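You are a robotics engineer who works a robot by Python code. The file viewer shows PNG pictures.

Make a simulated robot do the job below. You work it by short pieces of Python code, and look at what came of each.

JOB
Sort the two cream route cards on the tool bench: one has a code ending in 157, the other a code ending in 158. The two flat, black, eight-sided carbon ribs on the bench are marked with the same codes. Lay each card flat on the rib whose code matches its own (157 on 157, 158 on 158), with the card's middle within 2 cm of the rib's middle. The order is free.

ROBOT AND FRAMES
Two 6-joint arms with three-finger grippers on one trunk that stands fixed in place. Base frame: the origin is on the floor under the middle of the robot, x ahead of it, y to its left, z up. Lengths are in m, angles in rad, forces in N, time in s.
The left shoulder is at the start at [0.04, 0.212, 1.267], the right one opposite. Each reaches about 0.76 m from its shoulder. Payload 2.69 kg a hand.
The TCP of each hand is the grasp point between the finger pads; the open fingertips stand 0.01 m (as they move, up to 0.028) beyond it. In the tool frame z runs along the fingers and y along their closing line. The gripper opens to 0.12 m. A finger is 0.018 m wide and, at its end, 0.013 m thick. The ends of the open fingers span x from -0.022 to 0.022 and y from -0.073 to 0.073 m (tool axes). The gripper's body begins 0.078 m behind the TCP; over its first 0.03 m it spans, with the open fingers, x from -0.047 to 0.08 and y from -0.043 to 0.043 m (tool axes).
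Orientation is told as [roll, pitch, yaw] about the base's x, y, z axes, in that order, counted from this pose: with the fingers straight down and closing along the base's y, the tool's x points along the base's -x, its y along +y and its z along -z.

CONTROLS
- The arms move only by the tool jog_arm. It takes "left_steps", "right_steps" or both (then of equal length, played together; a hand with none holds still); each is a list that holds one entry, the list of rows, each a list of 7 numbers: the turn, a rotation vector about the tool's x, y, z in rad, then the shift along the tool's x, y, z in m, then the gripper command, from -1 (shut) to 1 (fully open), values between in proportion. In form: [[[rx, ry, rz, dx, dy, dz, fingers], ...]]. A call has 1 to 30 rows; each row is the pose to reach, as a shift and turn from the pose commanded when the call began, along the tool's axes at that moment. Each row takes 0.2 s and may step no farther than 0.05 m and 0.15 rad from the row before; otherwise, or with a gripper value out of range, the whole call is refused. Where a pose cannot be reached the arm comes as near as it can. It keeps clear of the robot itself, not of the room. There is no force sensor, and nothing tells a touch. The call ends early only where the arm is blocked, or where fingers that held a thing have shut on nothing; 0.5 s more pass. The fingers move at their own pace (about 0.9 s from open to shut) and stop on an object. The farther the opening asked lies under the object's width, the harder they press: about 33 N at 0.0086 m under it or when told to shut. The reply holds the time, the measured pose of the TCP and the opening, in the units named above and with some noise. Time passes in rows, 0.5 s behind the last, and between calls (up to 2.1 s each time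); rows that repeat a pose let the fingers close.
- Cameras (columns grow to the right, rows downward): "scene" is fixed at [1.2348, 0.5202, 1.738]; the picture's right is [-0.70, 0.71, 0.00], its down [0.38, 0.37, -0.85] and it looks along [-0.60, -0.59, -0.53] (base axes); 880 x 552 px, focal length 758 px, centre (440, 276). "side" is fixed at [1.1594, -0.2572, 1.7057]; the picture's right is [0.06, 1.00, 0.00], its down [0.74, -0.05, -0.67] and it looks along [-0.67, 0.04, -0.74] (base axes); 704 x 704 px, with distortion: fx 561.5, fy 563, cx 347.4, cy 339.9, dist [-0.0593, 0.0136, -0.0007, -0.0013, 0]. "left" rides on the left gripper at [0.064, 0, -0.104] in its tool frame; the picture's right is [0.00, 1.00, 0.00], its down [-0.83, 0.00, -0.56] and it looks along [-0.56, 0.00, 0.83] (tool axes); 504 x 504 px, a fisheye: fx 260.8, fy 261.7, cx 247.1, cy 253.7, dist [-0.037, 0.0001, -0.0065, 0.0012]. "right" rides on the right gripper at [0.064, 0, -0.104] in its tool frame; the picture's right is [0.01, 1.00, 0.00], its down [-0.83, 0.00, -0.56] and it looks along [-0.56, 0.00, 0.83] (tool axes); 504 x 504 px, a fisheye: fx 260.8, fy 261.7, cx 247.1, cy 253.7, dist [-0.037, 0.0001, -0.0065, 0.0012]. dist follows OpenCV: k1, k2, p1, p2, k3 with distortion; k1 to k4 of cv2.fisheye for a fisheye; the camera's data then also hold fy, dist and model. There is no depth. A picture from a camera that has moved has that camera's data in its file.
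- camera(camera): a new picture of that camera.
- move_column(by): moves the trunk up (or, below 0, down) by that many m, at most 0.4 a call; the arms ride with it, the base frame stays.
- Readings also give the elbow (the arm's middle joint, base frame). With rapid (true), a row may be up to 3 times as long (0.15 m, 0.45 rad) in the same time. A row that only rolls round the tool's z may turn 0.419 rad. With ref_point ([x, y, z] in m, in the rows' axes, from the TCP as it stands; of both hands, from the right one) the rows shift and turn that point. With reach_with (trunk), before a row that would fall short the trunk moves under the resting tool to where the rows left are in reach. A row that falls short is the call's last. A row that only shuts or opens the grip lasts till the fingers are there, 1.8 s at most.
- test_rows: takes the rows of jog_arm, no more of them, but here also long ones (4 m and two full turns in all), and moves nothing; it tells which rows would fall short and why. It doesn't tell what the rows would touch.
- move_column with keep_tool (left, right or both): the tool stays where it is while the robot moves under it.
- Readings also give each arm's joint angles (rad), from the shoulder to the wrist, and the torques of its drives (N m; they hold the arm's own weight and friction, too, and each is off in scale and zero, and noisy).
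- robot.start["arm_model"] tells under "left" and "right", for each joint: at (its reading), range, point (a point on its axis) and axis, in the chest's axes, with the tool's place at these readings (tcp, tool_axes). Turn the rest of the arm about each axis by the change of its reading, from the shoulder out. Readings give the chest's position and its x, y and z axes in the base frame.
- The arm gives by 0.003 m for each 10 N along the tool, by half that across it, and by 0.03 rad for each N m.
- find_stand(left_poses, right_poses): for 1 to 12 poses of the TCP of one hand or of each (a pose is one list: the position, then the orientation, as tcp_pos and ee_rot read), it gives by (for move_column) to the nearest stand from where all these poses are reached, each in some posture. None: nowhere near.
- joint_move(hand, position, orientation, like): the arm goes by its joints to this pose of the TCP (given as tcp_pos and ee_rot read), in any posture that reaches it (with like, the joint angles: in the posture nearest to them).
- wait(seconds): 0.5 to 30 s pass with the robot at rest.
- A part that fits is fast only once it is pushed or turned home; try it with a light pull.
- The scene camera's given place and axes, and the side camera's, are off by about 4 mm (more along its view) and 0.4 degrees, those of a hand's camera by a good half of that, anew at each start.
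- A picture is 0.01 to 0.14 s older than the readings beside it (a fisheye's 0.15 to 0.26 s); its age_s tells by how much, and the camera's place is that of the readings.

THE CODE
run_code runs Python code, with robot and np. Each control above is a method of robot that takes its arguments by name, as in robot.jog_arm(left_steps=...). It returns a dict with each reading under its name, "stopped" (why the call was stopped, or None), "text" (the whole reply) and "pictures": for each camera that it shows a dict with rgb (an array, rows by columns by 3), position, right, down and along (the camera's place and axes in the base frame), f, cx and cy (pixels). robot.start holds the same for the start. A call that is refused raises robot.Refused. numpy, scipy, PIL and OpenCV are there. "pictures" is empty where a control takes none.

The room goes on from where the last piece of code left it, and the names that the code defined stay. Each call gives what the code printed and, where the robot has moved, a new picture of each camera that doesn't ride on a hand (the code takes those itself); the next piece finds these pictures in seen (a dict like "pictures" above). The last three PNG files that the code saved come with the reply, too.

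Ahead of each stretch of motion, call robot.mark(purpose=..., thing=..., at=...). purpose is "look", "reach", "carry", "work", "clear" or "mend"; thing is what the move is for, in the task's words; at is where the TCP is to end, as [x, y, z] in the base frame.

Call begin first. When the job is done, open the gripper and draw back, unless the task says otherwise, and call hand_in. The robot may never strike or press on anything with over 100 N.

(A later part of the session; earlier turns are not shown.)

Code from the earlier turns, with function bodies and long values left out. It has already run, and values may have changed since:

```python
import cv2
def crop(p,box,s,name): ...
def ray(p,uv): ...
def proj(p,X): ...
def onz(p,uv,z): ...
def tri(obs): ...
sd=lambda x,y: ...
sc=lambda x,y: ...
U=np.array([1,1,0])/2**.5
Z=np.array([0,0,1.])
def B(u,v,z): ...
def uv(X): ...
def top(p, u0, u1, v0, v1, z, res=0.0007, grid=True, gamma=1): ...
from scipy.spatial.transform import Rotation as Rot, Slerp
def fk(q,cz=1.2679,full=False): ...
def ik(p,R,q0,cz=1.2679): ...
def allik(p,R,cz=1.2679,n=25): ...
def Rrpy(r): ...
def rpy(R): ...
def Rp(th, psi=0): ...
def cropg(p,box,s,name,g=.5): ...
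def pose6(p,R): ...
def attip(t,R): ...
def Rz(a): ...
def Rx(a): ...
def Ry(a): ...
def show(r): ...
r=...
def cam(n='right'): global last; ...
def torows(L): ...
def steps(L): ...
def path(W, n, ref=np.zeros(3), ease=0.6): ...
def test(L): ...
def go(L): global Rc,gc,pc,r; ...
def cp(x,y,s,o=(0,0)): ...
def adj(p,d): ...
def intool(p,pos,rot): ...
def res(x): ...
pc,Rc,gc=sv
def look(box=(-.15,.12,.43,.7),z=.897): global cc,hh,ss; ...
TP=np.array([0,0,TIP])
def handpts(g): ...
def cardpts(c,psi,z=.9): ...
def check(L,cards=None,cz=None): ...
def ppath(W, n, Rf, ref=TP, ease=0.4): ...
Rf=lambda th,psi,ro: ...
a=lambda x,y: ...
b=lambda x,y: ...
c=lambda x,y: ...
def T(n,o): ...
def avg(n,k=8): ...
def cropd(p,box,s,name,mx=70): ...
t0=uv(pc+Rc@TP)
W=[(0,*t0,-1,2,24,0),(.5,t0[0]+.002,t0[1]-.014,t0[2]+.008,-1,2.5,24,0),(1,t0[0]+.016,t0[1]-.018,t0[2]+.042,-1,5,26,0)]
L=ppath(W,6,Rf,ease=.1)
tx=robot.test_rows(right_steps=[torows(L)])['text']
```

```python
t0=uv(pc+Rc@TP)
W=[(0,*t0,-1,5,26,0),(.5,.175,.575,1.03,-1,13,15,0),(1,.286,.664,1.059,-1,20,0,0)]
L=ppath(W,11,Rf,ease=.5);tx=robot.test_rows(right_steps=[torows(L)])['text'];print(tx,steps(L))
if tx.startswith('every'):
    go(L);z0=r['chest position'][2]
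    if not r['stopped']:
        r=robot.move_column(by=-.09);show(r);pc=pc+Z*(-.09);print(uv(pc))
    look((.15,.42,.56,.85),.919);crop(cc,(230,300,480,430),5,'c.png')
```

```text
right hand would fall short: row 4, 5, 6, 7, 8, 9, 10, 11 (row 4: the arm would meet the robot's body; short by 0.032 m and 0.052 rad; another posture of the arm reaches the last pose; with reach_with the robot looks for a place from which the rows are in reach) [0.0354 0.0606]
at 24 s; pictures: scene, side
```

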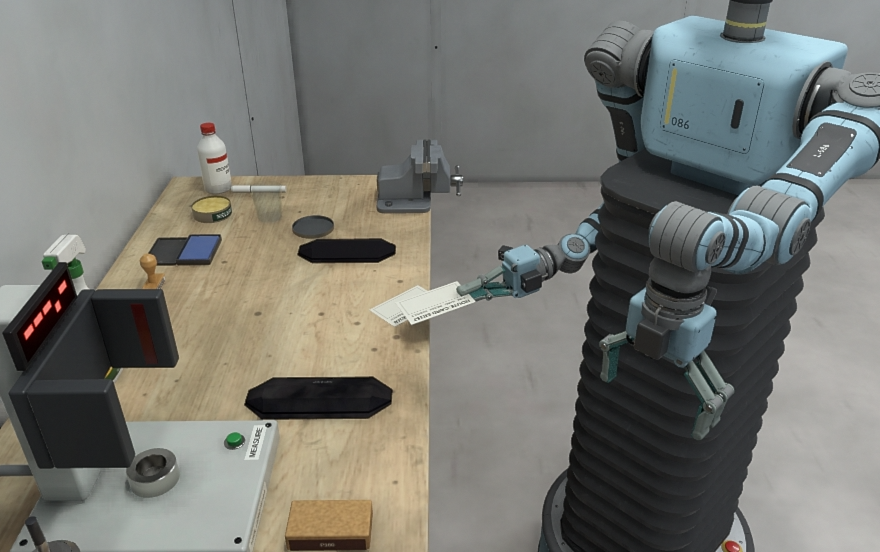

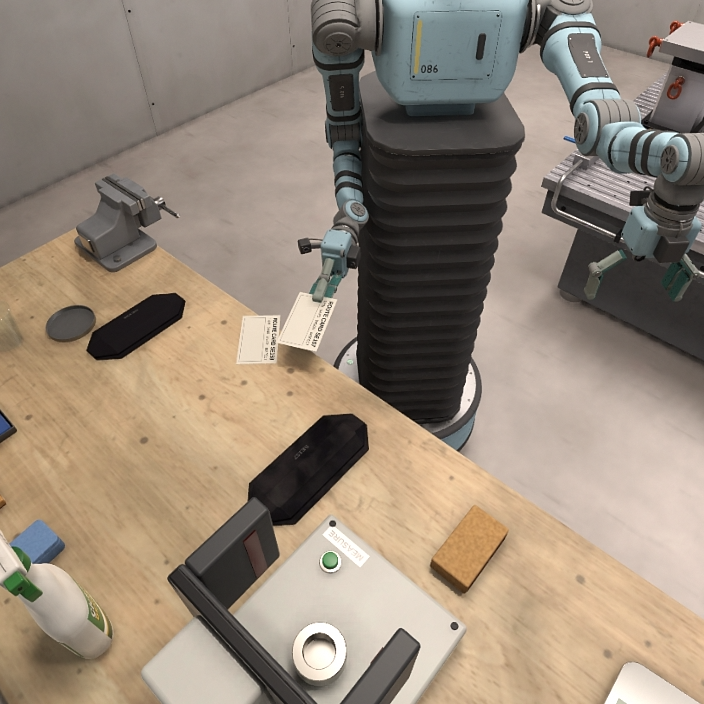

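```python
for mid,psi in(((.175,.615,1.03,-1,13,20,0),0),((.165,.63,1.03,-1,14,22,0),0),((.175,.625,1.03,-1,14,22,0),5)):
    W=[(0,*t0,-1,5,26,0),(.55,*mid),(1,.286,.664,1.059,-1,20,psi,0)]
    L=ppath(W,12,Rf,ease=.5);tx=robot.test_rows(right_steps=[torows(L)])['text'];print(tx,steps(L));check(L)
```

```text
every row is in reach [0.034 0.079]
[0.083 0.483 0.975] g-1.00 bench 0.066 cards 0.000 [-0.44 -0.04  0.    1.82 -1.86 -0.33  0.31] 0.0
[0.094 0.507 0.984] g-1.00 bench 0.071 cards 0.000 [-0.37 -0.01  0.    1.83 -1.53 -0.33 -0.01] 0.0
[0.108 0.533 0.994] g-1.00 bench 0.079 cards 0.000 [-0.28  0.02  0.    1.83 -1.21 -0.37 -0.31] 0.0
[0.125 0.56  1.005] g-1.00 bench 0.080 cards 0.000 [-0.17  0.03  0.    1.81 -0.98 -0.44 -0.54] 0.0
[0.144 0.585 1.016] g-1.00 bench 0.090 cards 0.000 [-0.05  0.03  0.    1.77 -0.85 -0.52 -0.68] 0.0
[0.165 0.607 1.026] g-1.00 bench 0.103 cards 0.000 [ 0.06  0.01  0.    1.71 -0.8  -0.59 -0.76] 0.0
[0.187 0.623 1.034] g-1.00 bench 0.115 cards 0.000 [ 0.18 -0.03  0.    1.62 -0.81 -0.65 -0.79] 0.0
[0.209 0.637 1.042] g-1.00 bench 0.125 cards 0.000 [ 0.3  -0.08  0.    1.5  -0.89 -0.72 -0.75] 0.0
[0.232 0.649 1.048] g-1.00 bench 0.134 cards 0.000 [ 0.44 -0.13  0.    1.34 -1.02 -0.79 -0.64] 0.0
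[0.254 0.657 1.053] g-1.00 bench 0.140 cards 0.000 [ 0.57 -0.17  0.    1.14 -1.14 -0.86 -0.51] 0.0
[0.272 0.662 1.057] g-1.00 bench 0.144 cards 0.000 [ 0.72 -0.2   0.    0.91 -1.25 -0.93 -0.35] 0.0
[0.286 0.664 1.059] g-1.00 bench 0.146 cards 0.000 [ 0.86 -0.22  0.    0.64 -1.33 -0.98 -0.17] 0.0
every row is in reach [0.0362 0.0882]
[0.081 0.486 0.975] g-1.00 bench 0.065 cards 0.000 [-0.44 -0.02  0.    1.82 -1.82 -0.33  0.28] 0.0
[0.09  0.514 0.984] g-1.00 bench 0.071 cards 0.000 [-0.37  0.03  0.    1.84 -1.45 -0.34 -0.06] 0.0
[0.102 0.544 0.994] g-1.00 bench 0.073 cards 0.000 [-0.27  0.07  0.    1.83 -1.11 -0.39 -0.36] 0.0
[0.117 0.575 1.005] g-1.00 bench 0.079 cards 0.000 [-0.16  0.11  0.    1.81 -0.87 -0.46 -0.58] 0.0
[0.135 0.602 1.016] g-1.00 bench 0.092 cards 0.000 [-0.04  0.11  0.    1.76 -0.72 -0.53 -0.72] 0.0
[0.155 0.623 1.026] g-1.00 bench 0.105 cards 0.000 [ 0.07  0.1   0.    1.7  -0.65 -0.59 -0.81] 0.0
[0.176 0.636 1.034] g-1.00 bench 0.117 cards 0.000 [ 0.18  0.05  0.    1.64 -0.66 -0.65 -0.86] 0.0
[0.2   0.647 1.042] g-1.00 bench 0.127 cards 0.000 [ 0.29 -0.02  0.    1.53 -0.76 -0.72 -0.82] 0.0
[0.225 0.655 1.048] g-1.00 bench 0.135 cards 0.000 [ 0.42 -0.09  0.    1.38 -0.92 -0.78 -0.72] 0.0
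[0.249 0.661 1.053] g-1.00 bench 0.140 cards 0.000 [ 0.56 -0.15  0.    1.17 -1.09 -0.85 -0.56] 0.0
[0.27  0.663 1.057] g-1.00 bench 0.144 cards 0.000 [ 0.71 -0.19  0.    0.93 -1.23 -0.92 -0.37] 0.0
[0.286 0.664 1.059] g-1.00 bench 0.146 cards 0.000 [ 0.86 -0.22  0.    0.64 -1.33 -0.98 -0.17] 0.0
every row is in reach [0.0359 0.0682]
[0.083 0.485 0.975] g-1.00 bench 0.065 cards 0.000 [-0.44 -0.03  0.    1.82 -1.83 -0.33  0.28] 0.0
[0.094 0.511 0.984] g-1.00 bench 0.071 cards 0.000 [-0.36  0.01  0.    1.83 -1.46 -0.34 -0.06] 0.0
[0.108 0.541 0.994] g-1.00 bench 0.075 cards 0.000 [-0.26  0.05  0.    1.83 -1.12 -0.38 -0.37] 0.0
[0.125 0.57  1.005] g-1.00 bench 0.079 cards 0.000 [-0.15  0.07  0.    1.81 -0.89 -0.45 -0.6 ] 0.0
[0.144 0.596 1.016] g-1.00 bench 0.092 cards 0.000 [-0.03  0.08  0.    1.76 -0.75 -0.53 -0.74] 0.0
[0.165 0.618 1.026] g-1.00 bench 0.105 cards 0.000 [ 0.08  0.06  0.    1.7  -0.68 -0.59 -0.82] 0.0
[0.187 0.632 1.034] g-1.00 bench 0.117 cards 0.000 [ 0.19  0.02  0.    1.62 -0.68 -0.65 -0.86] 0.0
[0.209 0.644 1.042] g-1.00 bench 0.127 cards 0.000 [ 0.3  -0.03  0.    1.52 -0.76 -0.71 -0.83] 0.0
[0.232 0.654 1.048] g-1.00 bench 0.135 cards 0.000 [ 0.42 -0.09  0.    1.38 -0.88 -0.76 -0.75] 0.0
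[0.254 0.66  1.053] g-1.00 bench 0.140 cards 0.000 [ 0.54 -0.14  0.    1.21 -1.02 -0.81 -0.63] 0.0
[0.272 0.663 1.057] g-1.00 bench 0.144 cards 0.000 [ 0.65 -0.17  0.    1.03 -1.13 -0.86 -0.49] 0.0
[0.286 0.664 1.059] g-1.00 bench 0.146 cards 0.000 [ 0.76 -0.2   0.    0.85 -1.22 -0.91 -0.36] 0.0
at 24 s; pictures: scene, side
```

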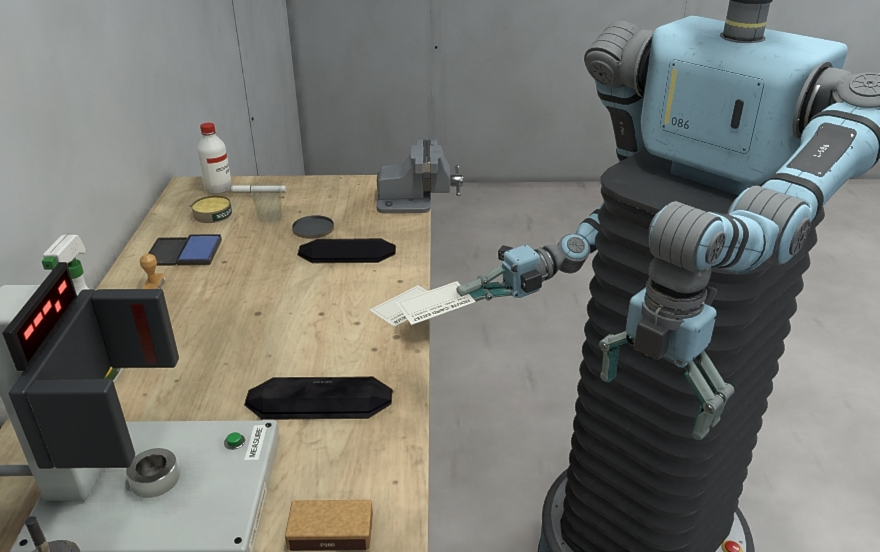

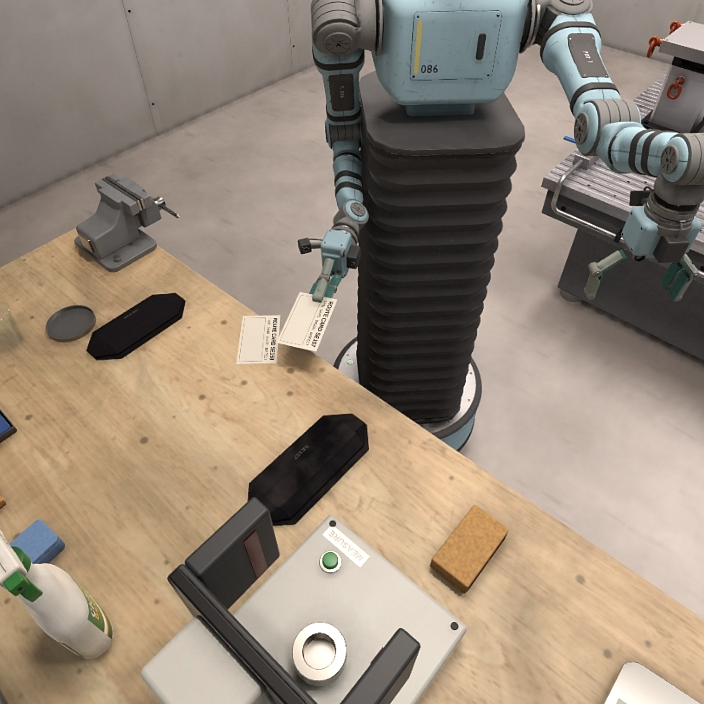

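```python
W=[(0,*t0,-1,5,26,0),(.55,.175,.622,1.03,-1,14,21,0),(1,.286,.664,1.059,-1,20,0,0)]
L=ppath(W,12,Rf,ease=.5);tx=robot.test_rows(right_steps=[torows(L)])['text'];print(tx,steps(L))
if tx.startswith('every'):
    go(L)
    if not r['stopped']:
        r=robot.move_column(by=-.09);show(r);pc=pc+Z*(-.09);print(uv(pc))
    look((.15,.42,.56,.85),.919);crop(cc,(230,300,480,430),5,'c.png')
```

```text
every row is in reach [0.0353 0.083 ]
t 26.9 stopped None tcp uvz [0.2854 0.6405 1.0666] rot [-1.22  -0.003  0.79 ] w 0.0006
  q [0.855, -0.216, 0.0, 0.658, -1.318, -0.977, -0.187] tq [15.69, -1.52, 0.89, 5.12, -1.17, 0.29, -0.16] chest [0.0005, 0.0002, 1.349]
  cmd uvz [0.286  0.6396 1.0679] [-1.2217  0.      0.7854]
t 28.6 stopped None tcp uvz [0.2856 0.6397 0.979 ] rot [-1.22  -0.003  0.79 ] w 0.0006
  q [0.859, -0.218, 0.0, 0.661, -1.314, -0.981, -0.194] tq [14.9, -1.82, 0.93, 4.97, -1.21, 0.29, -0.15] chest [-0.0006, -0.0011, 1.2569]
[0.286  0.6396 0.9779]
at 29 s; pictures: scene, side, a.png, b.png, c.png
```

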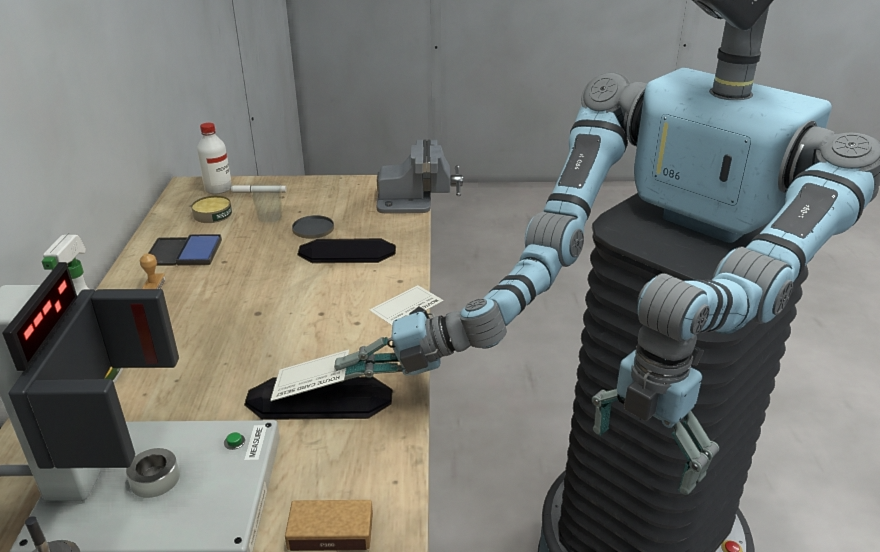

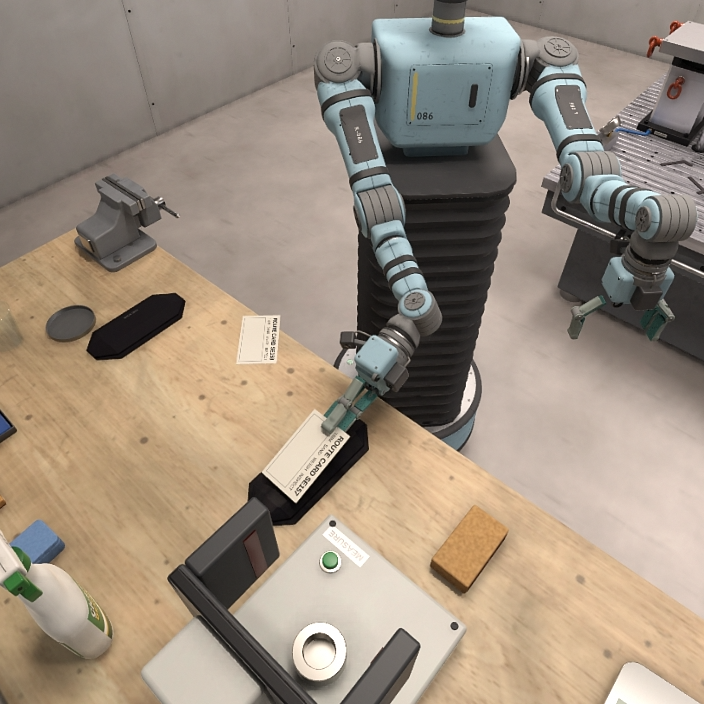

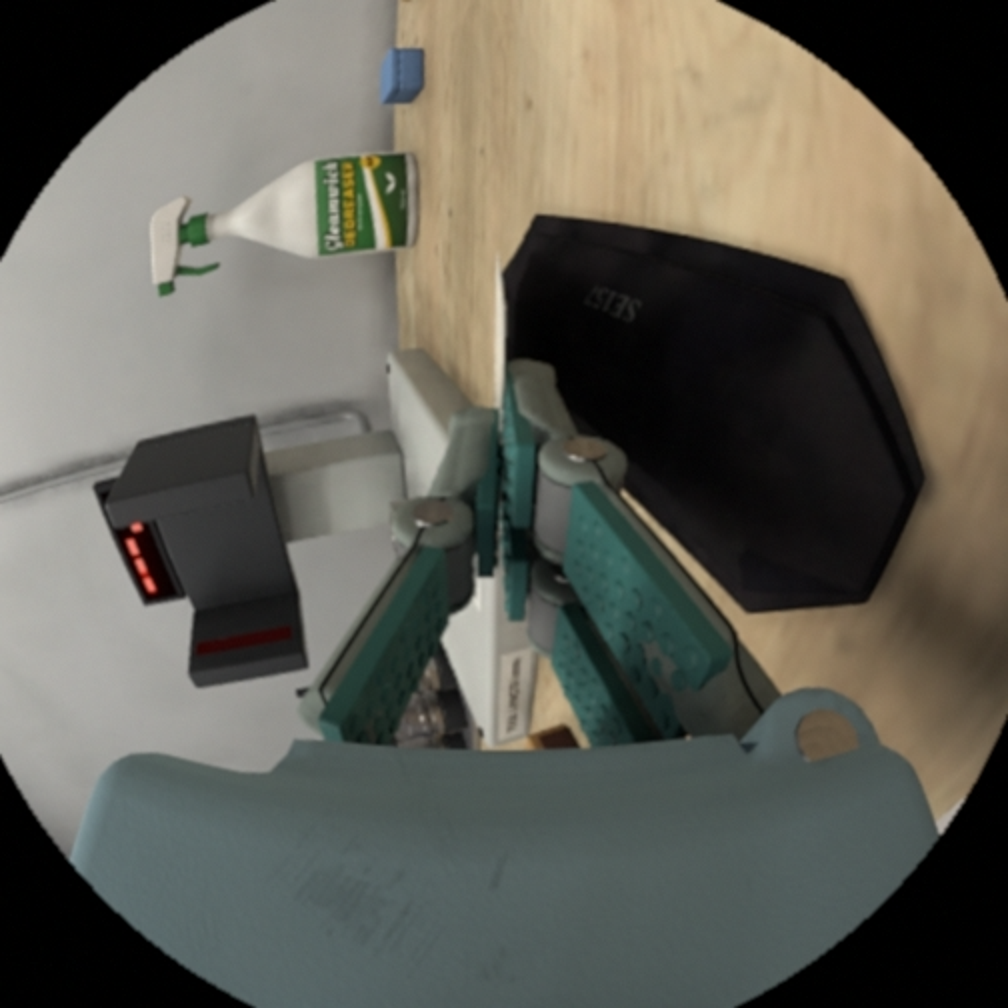

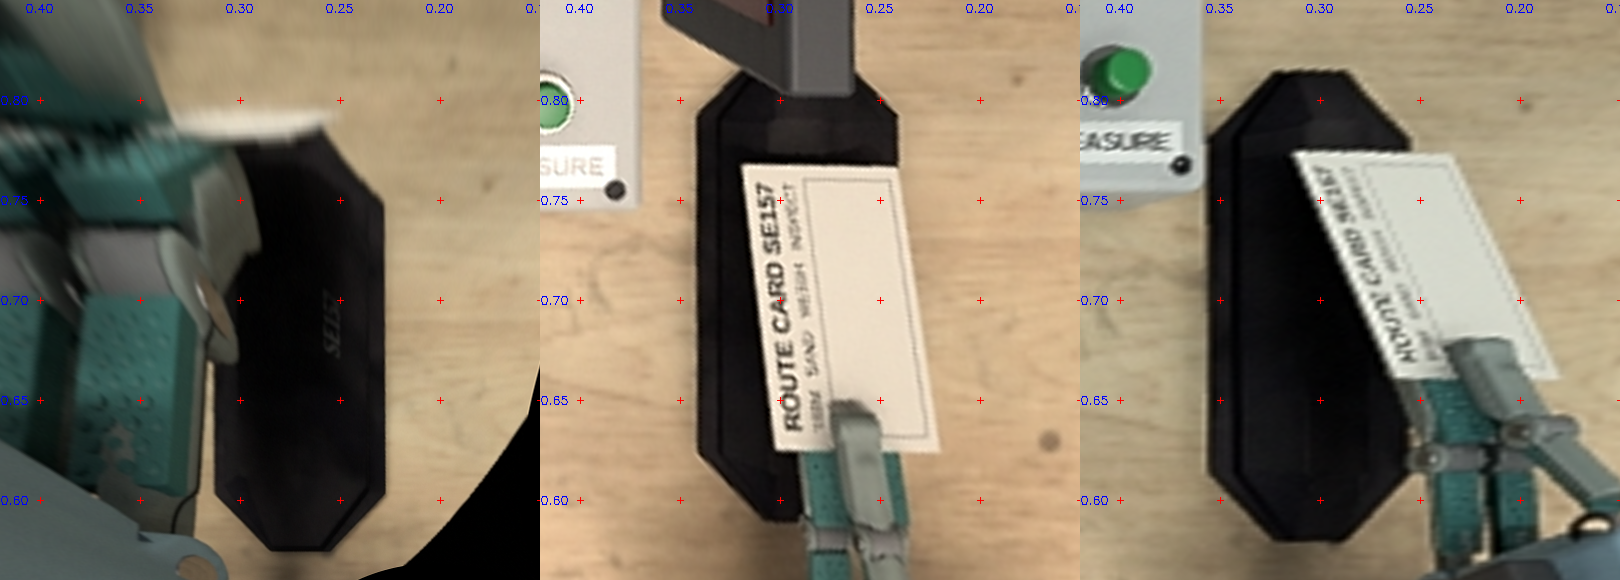

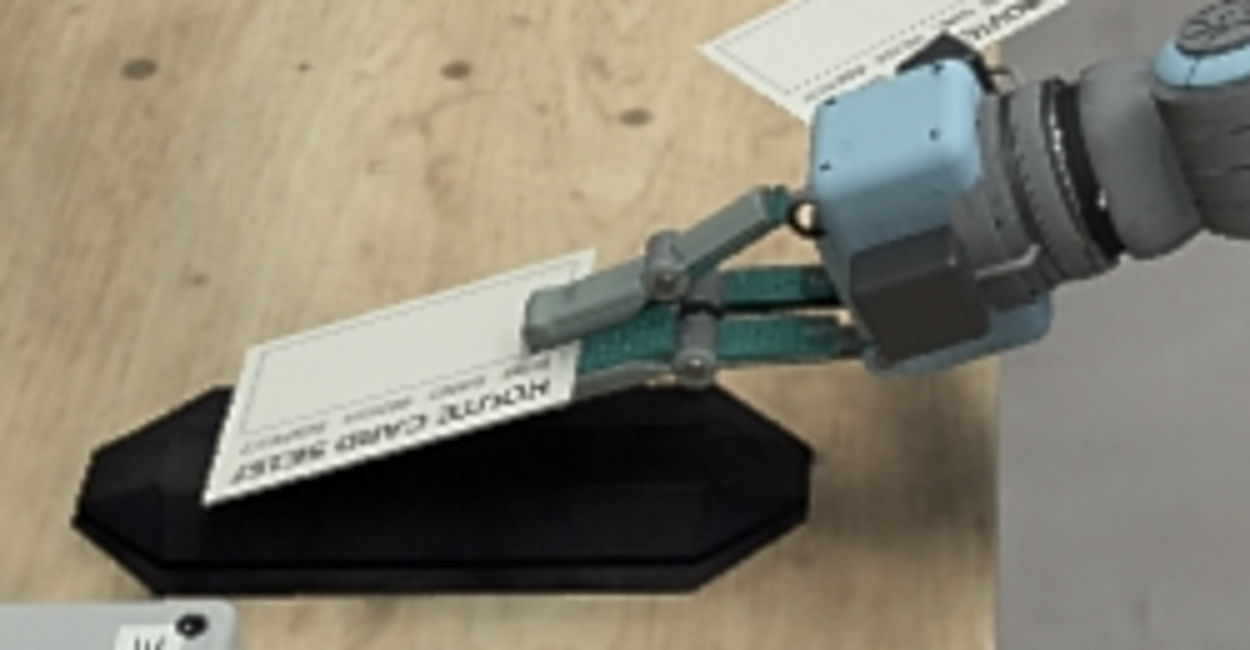

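```python
def chain(*fs):
    global pc,Rc,gc
    sv=(pc,Rc,gc);L=[]
    for f in fs: L+=f();pc,Rc,gc=L[-1]
    pc,Rc,gc=sv;return L
LP=np.array([0,.011,.0275])
def f1(): return path([(1,B(.285,.663,.9605),Rp(20),-1)],2,TP)
def f2(): return [(pc,Rc,-.6)]
def f3():
    t=uv(pc+Rc@LP);print('lower pad tip',t)
    return ppath([(0,*t,-.6,20,0,0),(.55,.285,.654,.933,-.6,44,0,0),(1,.285,.628,.931,-.6,48,0,0)],9,Rf,LP,ease=.1)
LL=chain(f1,f2,f3);check(LL);tx=robot.test_rows(right_steps=[torows(LL)])['text'];print(tx,steps(LL))
if tx.startswith('every') and steps(LL)[1]<.15:
    go(LL[:2])
    robot.mark(purpose='clear',thing='route card 157',at=[float(x) for x in LL[-1][0]])
    go(LL[2:])
    look((.15,.42,.56,.85),.919);crop(cc,(230,300,480,430),5,'c.png')
```

```text
lower pad tip [0.285  0.6606 0.9497]
[0.285 0.663 0.965] g-1.00 bench 0.052 cards 0.000 [ 0.86 -0.22  0.    0.63 -1.33 -0.98 -0.17] 0.0
[0.285 0.663 0.96 ] g-1.00 bench 0.048 cards 0.000 [ 0.86 -0.22  0.    0.61 -1.34 -0.97 -0.14] 0.0
[0.285 0.663 0.96 ] g-0.60 bench 0.036 cards 0.000 [ 0.86 -0.22  0.    0.61 -1.34 -0.97 -0.14] 0.0
[0.285 0.664 0.956] g-0.60 bench 0.032 cards 0.000 [ 0.89 -0.2   0.    0.65 -1.16 -1.01 -0.29] 0.0
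[0.285 0.664 0.951] g-0.60 bench 0.029 cards 0.000 [ 0.93 -0.18  0.    0.64 -1.01 -1.05 -0.39] 0.0
[0.285 0.664 0.947] g-0.60 bench 0.026 cards 0.000 [ 0.98 -0.16  0.    0.6  -0.88 -1.09 -0.45] 0.0
[0.285 0.662 0.944] g-0.60 bench 0.024 cards 0.000 [ 1.03 -0.15  0.    0.55 -0.8  -1.11 -0.49] 0.0
[0.285 0.66  0.942] g-0.60 bench 0.023 cards 0.000 [ 1.06 -0.14  0.    0.52 -0.75 -1.12 -0.51] 0.0
[0.285 0.657 0.941] g-0.60 bench 0.022 cards 0.000 [ 1.06 -0.14  0.    0.53 -0.72 -1.14 -0.53] 0.0
[0.285 0.65  0.94 ] g-0.60 bench 0.022 cards 0.000 [ 1.04 -0.14  0.    0.58 -0.69 -1.18 -0.55] 0.0
[0.285 0.643 0.94 ] g-0.60 bench 0.021 cards 0.000 [ 1.02 -0.15  0.    0.64 -0.68 -1.22 -0.58] 0.0
[0.285 0.635 0.939] g-0.60 bench 0.021 cards 0.000 [ 0.98 -0.16  0.    0.71 -0.68 -1.25 -0.6 ] 0.0
every row is in reach [0.0078 0.1096]
t 29.5 stopped None tcp uvz [0.2847 0.6392 0.969 ] rot [-1.22  -0.002  0.788] w 0.0006
  q [0.857, -0.215, 0.0, 0.623, -1.339, -0.967, -0.148] tq [15.68, -1.42, 0.87, 5.02, -1.17, 0.16, -0.16] chest [-0.0004, -0.0011, 1.2572]
  cmd uvz [0.285  0.6386 0.9694] [-1.2217  0.      0.7854]
t 32.1 stopped None tcp uvz [0.2864 0.6188 0.9581] rot [-0.734  0.001  0.79 ] w 0.0239
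  q [0.981, -0.164, 0.0, 0.709, -0.681, -1.248, -0.604] tq [16.47, -0.89, 0.91, 5.07, -0.86, 0.58, -0.13] chest [-0.0005, -0.0009, 1.2572]
  cmd uvz [0.285  0.6178 0.9588] [-0.733   0.      0.7854]
at 32 s; pictures: scene, side, a.png, b.png, c.png
```

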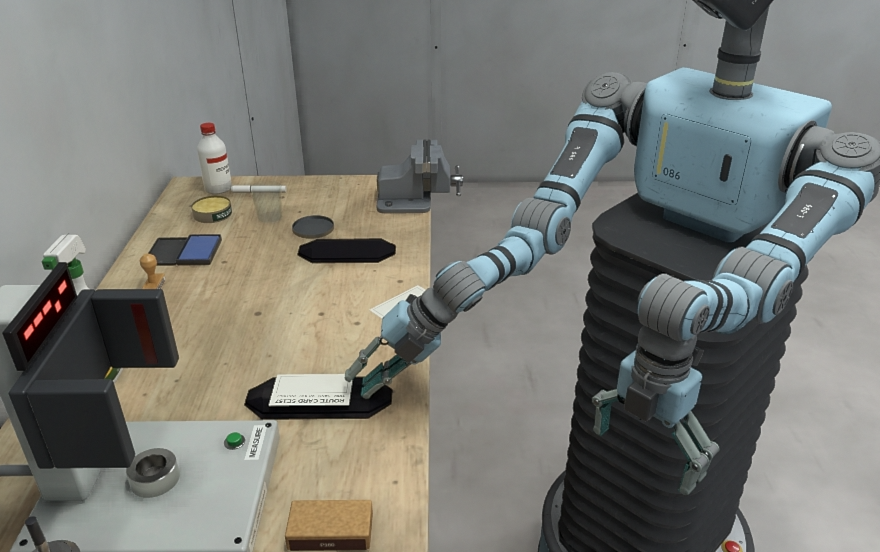

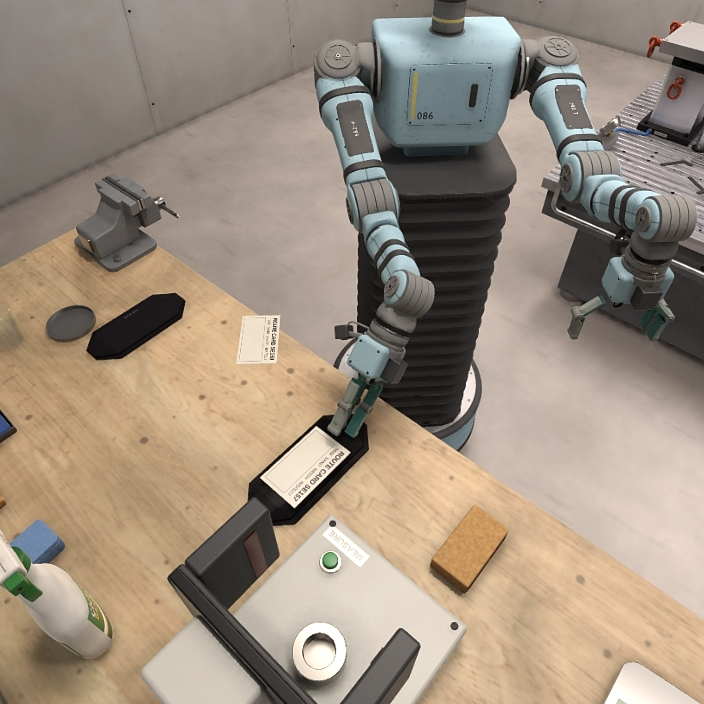

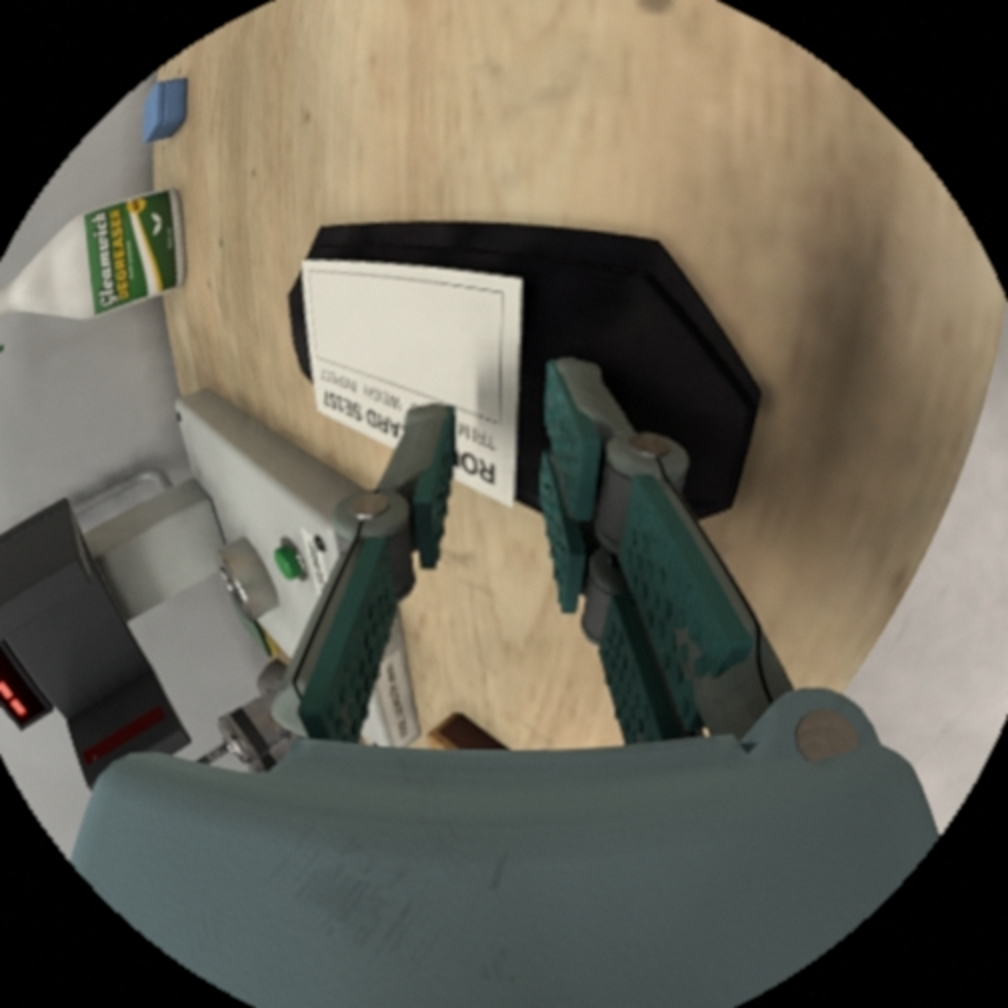

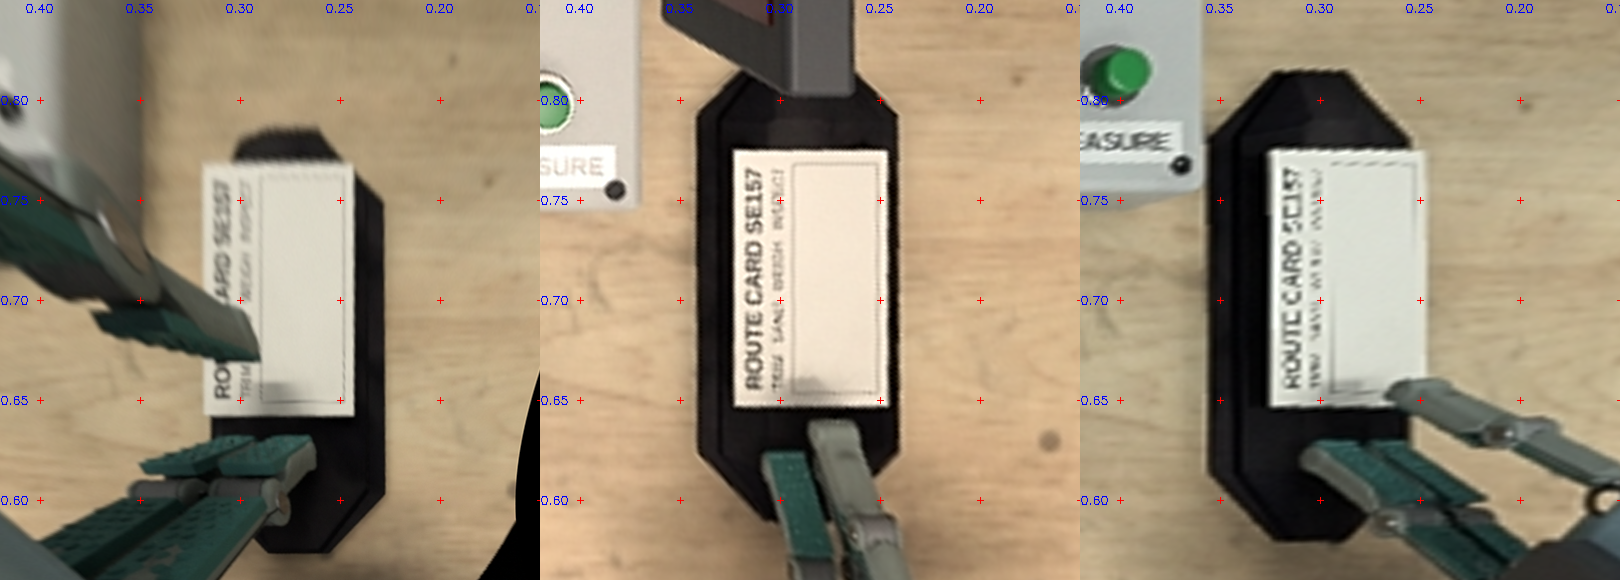

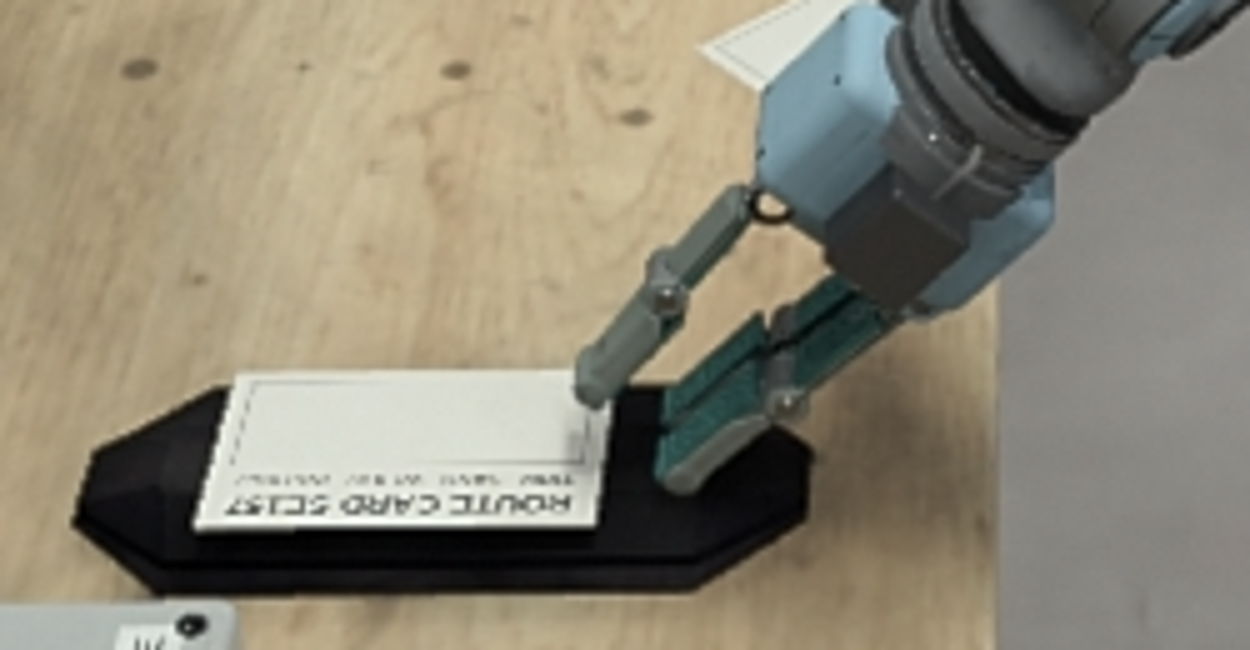

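```python
def fitcard(p,box,z):
    res=.00025;im=top(p,*box,z,res,grid=False).astype(float)
    m=((im[...,2]>165)&(im[...,0]>205)).astype(np.uint8)
    m=cv2.morphologyEx(m,cv2.MORPH_CLOSE,np.ones((15,15),np.uint8))
    cs,_=cv2.findContours(m,cv2.RETR_EXTERNAL,cv2.CHAIN_APPROX_NONE);c=max(cs,key=cv2.contourArea)
    bx=cv2.boxPoints(cv2.minAreaRect(c));return np.stack([box[1]-bx[:,0]*res,box[3]-bx[:,1]*res],1)
cn=fitcard(ss,(-.1,.12,.46,.68),.897);print(cn,cn.mean(0),np.linalg.norm(np.diff(cn,axis=0),axis=1))
cards=np.vstack([cardpts((.010,.564),43.2),cardpts((.284,.71),0,.918)])
t0=uv(pc+Rc@TP);PS=15
W=[(0,*t0,-.6,48,0,0),(.15,.262,.618,.968,-.6,45,6,0),(.5,.12,.535,.965,-.55,28,20,0),(.8,.018,.474,.928,-.5,10,18,0),(1,-.0135,.473,.9015,-.5,0,PS,0)]
L=ppath(W,16,Rf,ease=.3);check(L,cards);test(L)
for al in(15,30,45):
    R=Rot.from_rotvec(U*np.radians(al)).as_matrix()@Rp(0,PS-43.2)
    print(al,uv(R.T).round(2).tolist(),ik(attip(B(-.166,.655,.93),R),R,[-.2,.8,0,2,-.3,-1.5,0],1.2572))
```

```text
[[ 0.0837  0.5856]
 [ 0.0266  0.6388]
 [-0.0619  0.5439]
 [-0.0048  0.4907]] [0.0109 0.5647] [0.078  0.1298 0.078 ]
[0.28  0.631 0.952] g-0.60 bench 0.033 cards 0.033 [ 0.91 -0.17  0.    0.89 -0.67 -1.31 -0.71] 0.0
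[0.272 0.625 0.963] g-0.60 bench 0.045 cards 0.045 [ 0.84 -0.17  0.    1.08 -0.66 -1.37 -0.81] 0.0
[0.26  0.617 0.968] g-0.60 bench 0.049 cards 0.054 [ 0.75 -0.18  0.    1.26 -0.65 -1.39 -0.91] 0.0
[0.241 0.605 0.968] g-0.60 bench 0.048 cards 0.063 [ 0.62 -0.18  0.    1.47 -0.63 -1.4  -1.02] 0.0
[0.215 0.589 0.968] g-0.59 bench 0.047 cards 0.079 [ 0.47 -0.17  0.    1.71 -0.59 -1.38 -1.13] 0.0
[0.183 0.571 0.967] g-0.58 bench 0.045 cards 0.091 [ 0.3  -0.14  0.    1.93 -0.53 -1.34 -1.22] 0.0
[0.15  0.552 0.966] g-0.56 bench 0.043 cards 0.071 [ 0.12 -0.1   0.    2.11 -0.47 -1.27 -1.25] 0.0
[0.12  0.535 0.965] g-0.55 bench 0.041 cards 0.061 [-0.04 -0.06  0.    2.23 -0.45 -1.17 -1.23] 0.0
[0.093 0.517 0.961] g-0.54 bench 0.035 cards 0.052 [-0.21 -0.05  0.    2.3  -0.49 -1.02 -1.16] 0.0
[0.066 0.499 0.952] g-0.52 bench 0.031 cards 0.040 [-0.38 -0.04  0.    2.32 -0.59 -0.81 -1.02] 0.0
[0.042 0.483 0.941] g-0.51 bench 0.035 cards 0.027 [-0.52 -0.03  0.    2.27 -0.8  -0.62 -0.78] 0.0
[0.023 0.475 0.931] g-0.50 bench 0.039 cards 0.015 [-0.6  -0.01  0.    2.2  -1.11 -0.51 -0.42] 0.0
[0.01  0.474 0.923] g-0.50 bench 0.038 cards 0.015 [-0.63  0.02  0.    2.12 -1.43 -0.49 -0.07] 0.0
[-0.001  0.473  0.915] g-0.50 bench 0.037 cards 0.018 [-0.64  0.03  0.    2.03 -1.69 -0.51  0.22] 0.0
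[-0.009  0.473  0.908] g-0.50 bench 0.037 cards 0.019 [-0.63  0.04  0.    1.95 -1.89 -0.56  0.43] 0.0
[-0.014  0.473  0.902] g-0.50 bench 0.036 cards 0.023 [-0.62  0.04  0.    1.87 -2.02 -0.61  0.57] 0.0
max step [0.0395 0.0872]
every row is in reach
15 [[-0.88, -0.46, 0.12], [-0.0, -0.26, -0.97], [-0.47, 0.85, -0.23]] (array([-0.1078,  0.5151,  0.    ,  1.7406, -0.8167, -1.3903, -0.2109]), np.float64(2.8284899507698436e-12))
30 [[-0.88, -0.41, 0.24], [0.0, -0.5, -0.87], [-0.47, 0.76, -0.44]] (array([-0.0474,  0.6388,  0.    ,  1.8366, -0.461 , -1.5802, -0.4466]), np.float64(1.0686568041260841e-12))
45 [[-0.88, -0.33, 0.33], [0.0, -0.71, -0.71], [-0.47, 0.62, -0.62]] (array([ 0.0734,  0.7419,  0.    ,  1.812 , -0.1488, -1.7489, -0.6199]), np.float64(7.573388347186493e-15))
at 32 s; pictures: scene, side
```

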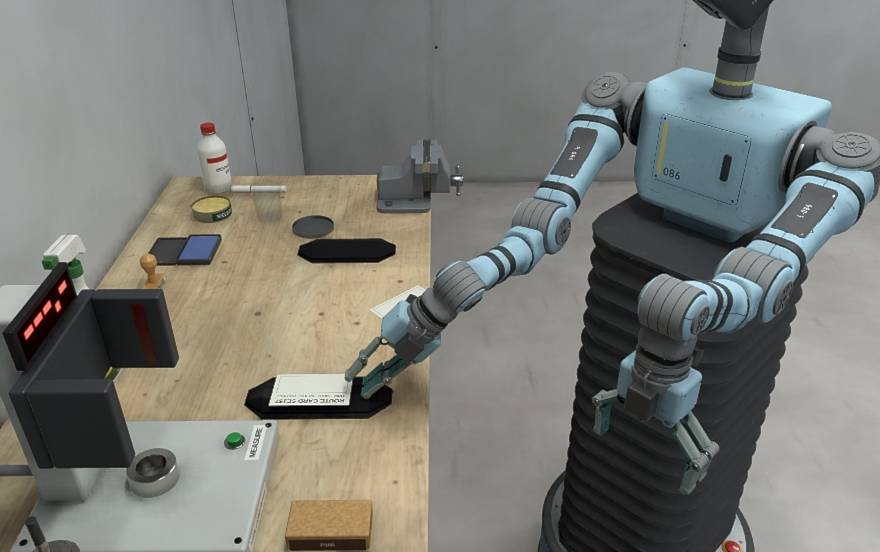

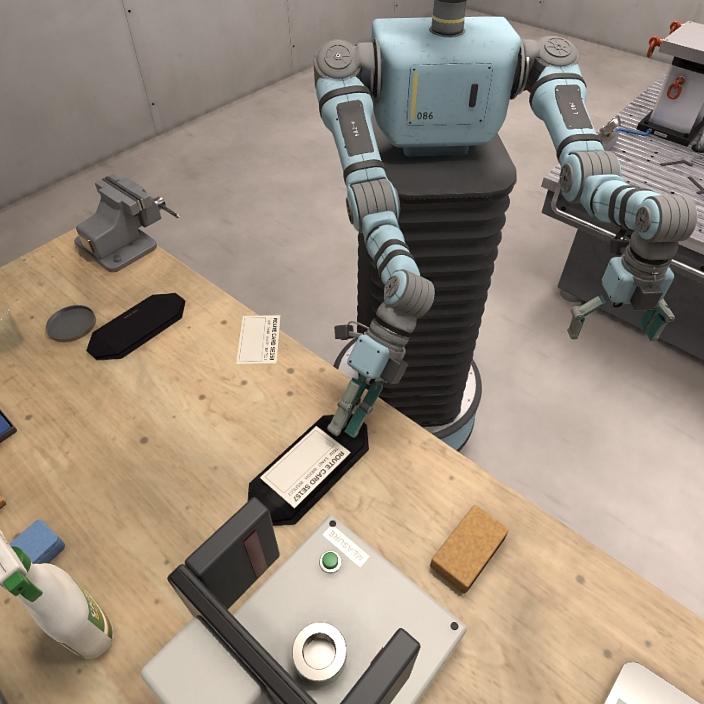

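```python
W=[(0,*t0,-.6,48,0,0),(.15,.262,.618,.968,-.6,45,6,0),(.5,.12,.532,.965,-.55,28,21,0),(.8,.018,.469,.928,-.5,10,19,0),(1,-.0143,.472,.9015,-.5,0,PS,0)]
L=ppath(W,16,Rf,ease=.3);tx=robot.test_rows(right_steps=[torows(L)])['text'];print(tx,steps(L))
if tx.startswith('every'):
    robot.mark(purpose='reach',thing='route card 158',at=[float(x) for x in attip(B(-.005,.508,.901),Rp(0,PS))])
    go(L);look();crop(cc,(350,250,550,350),6,'c.png')
```

```text
every row is in reach [0.0399 0.0905]
t 35.7 stopped None tcp uvz [-0.0216  0.4465  0.9011] rot [-1.576 -0.002  1.05 ] w 0.0299
  q [-0.62, 0.038, 0.0, 1.862, -2.042, -0.618, 0.597] tq [-0.73, 0.49, 0.89, 5.33, -0.75, -0.83, -0.15] chest [-0.0003, -0.0012, 1.2572]
  cmd uvz [-0.021   0.4469  0.9015] [-1.5708  0.      1.0472]
at 36 s; pictures: scene, side, a.png, b.png, c.png
```

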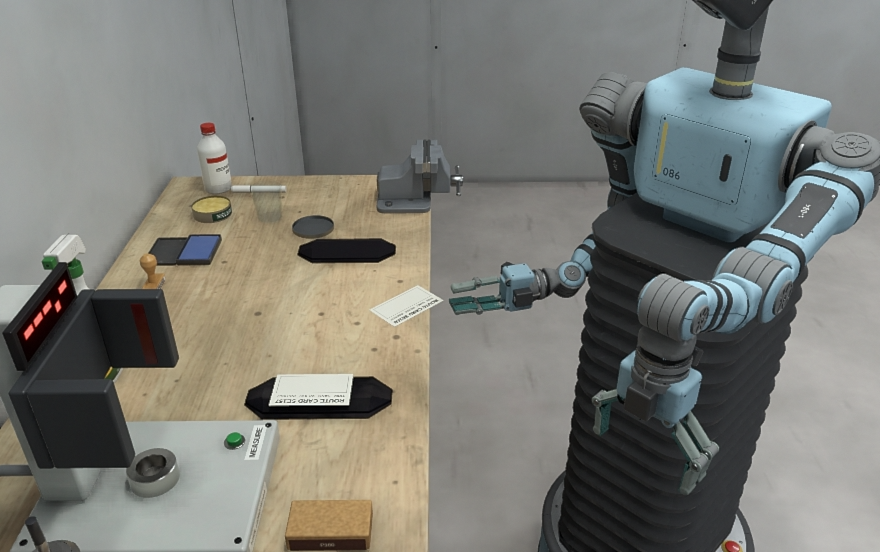

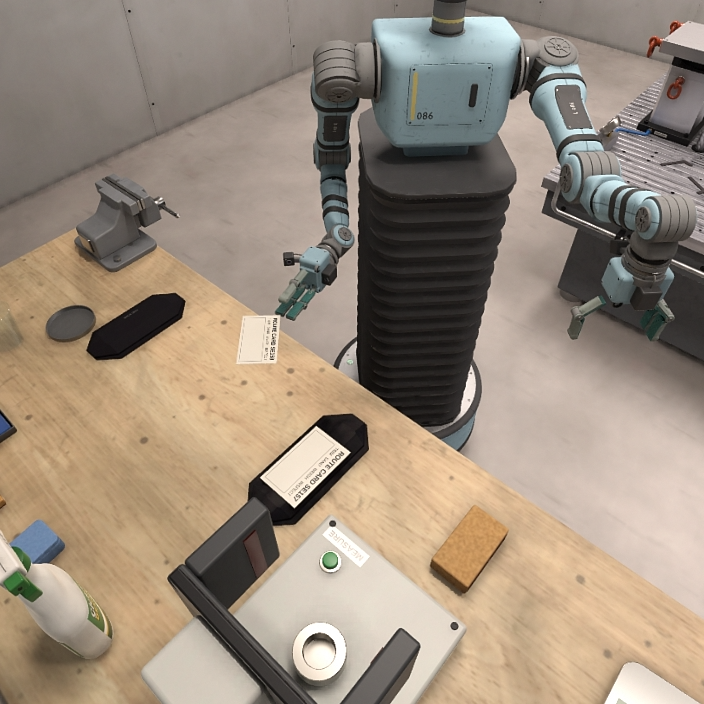

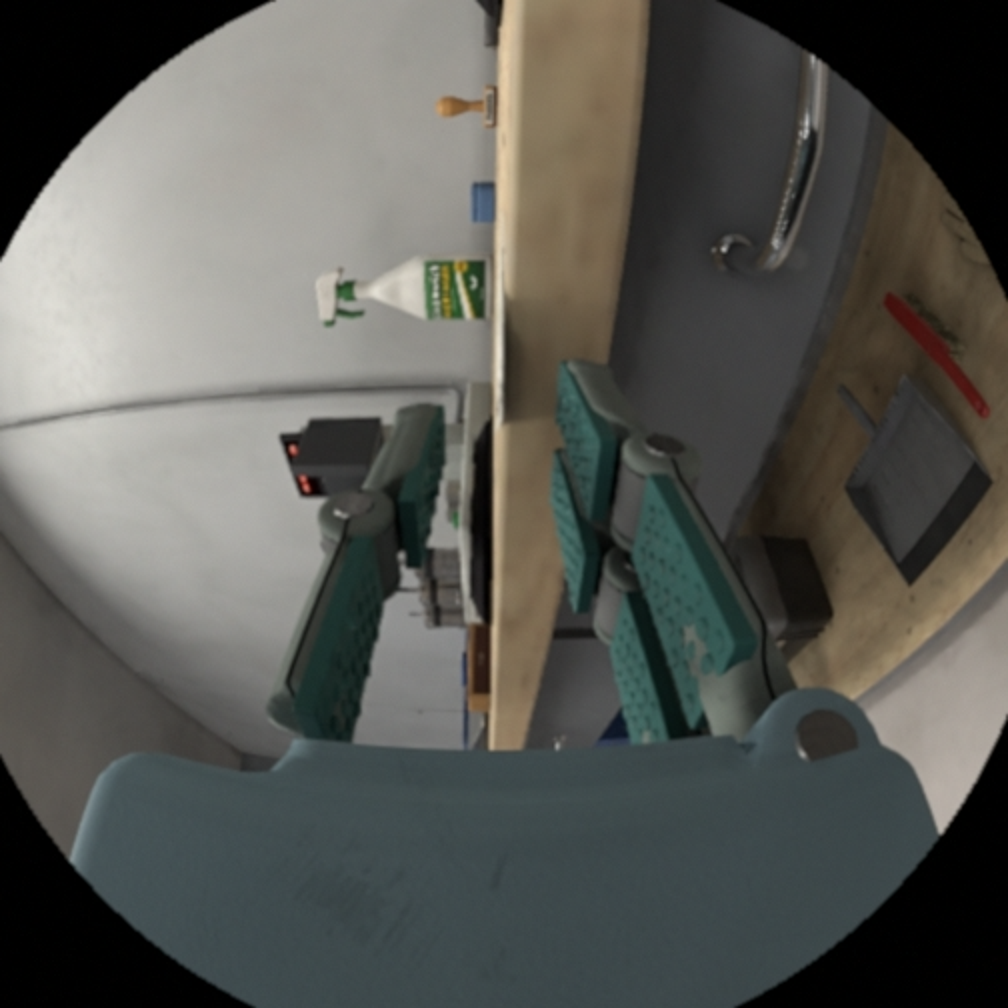

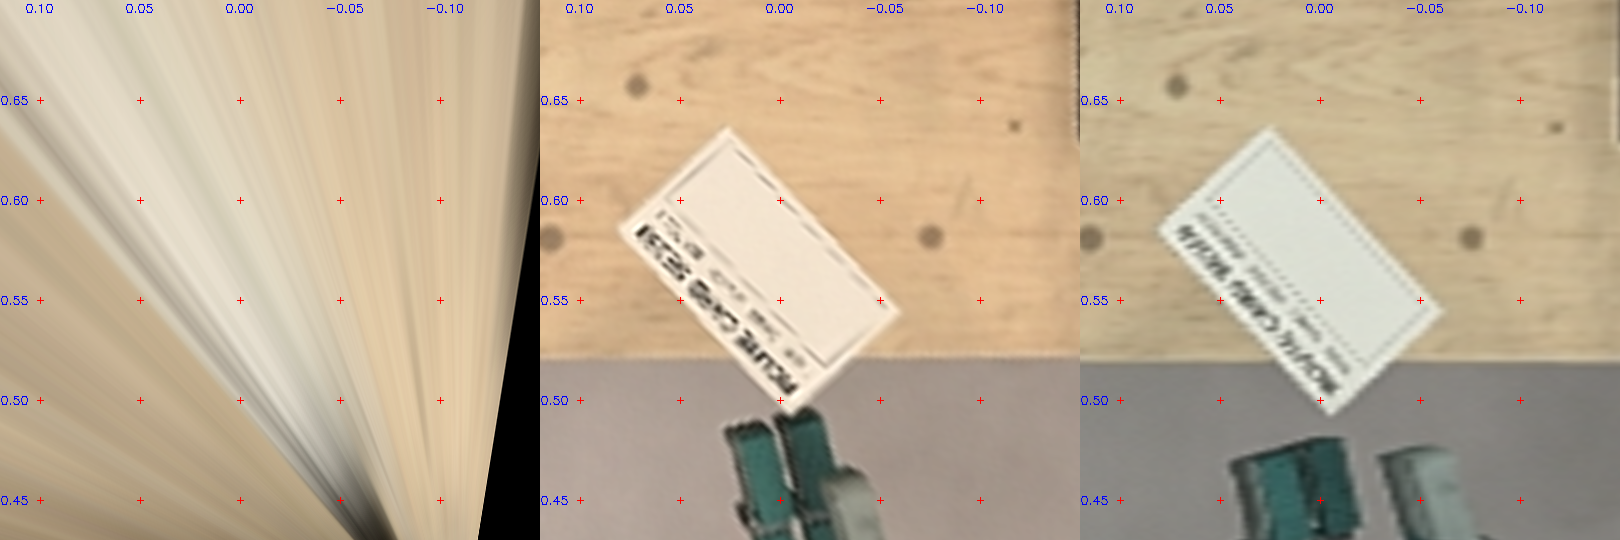

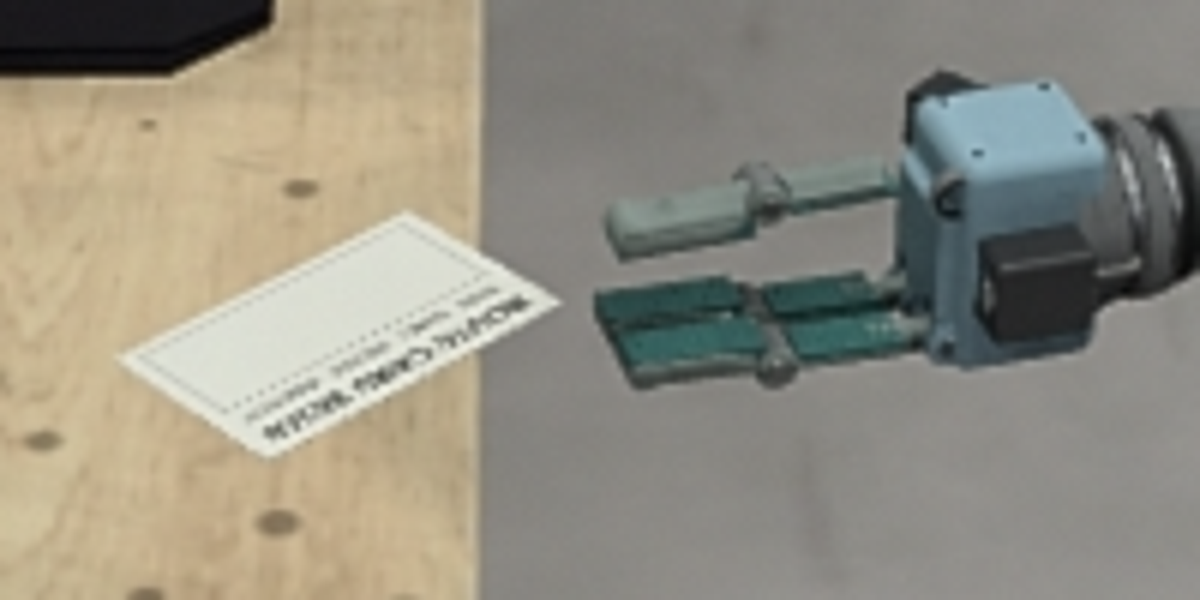

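```python
Rg=Rp(0,PS)
tg=pc+Rc@TP+Rc[:,2]*.0355-Z*.0005
L=path([(1,tg,Rg,-.6)],4,TP);L+=[(L[-1][0],Rg,-1.)]
go(L);look();crop(cc,(350,250,550,350),6,'c.png')
```

```text
t 37.5 stopped None tcp uvz [-0.0105  0.4812  0.9001] rot [-1.578 -0.001  1.043] w 0.0004
  q [-0.52, 0.098, 0.0, 1.815, -1.909, -0.614, 0.504] tq [0.23, 1.9, 0.97, 4.65, -0.61, -0.64, -0.09] chest [-0.0006, -0.001, 1.2572]
  cmd uvz [-0.0118  0.4812  0.901 ] [-1.5708  0.      1.0472]
at 38 s; pictures: scene, side, a.png, b.png, c.png
```

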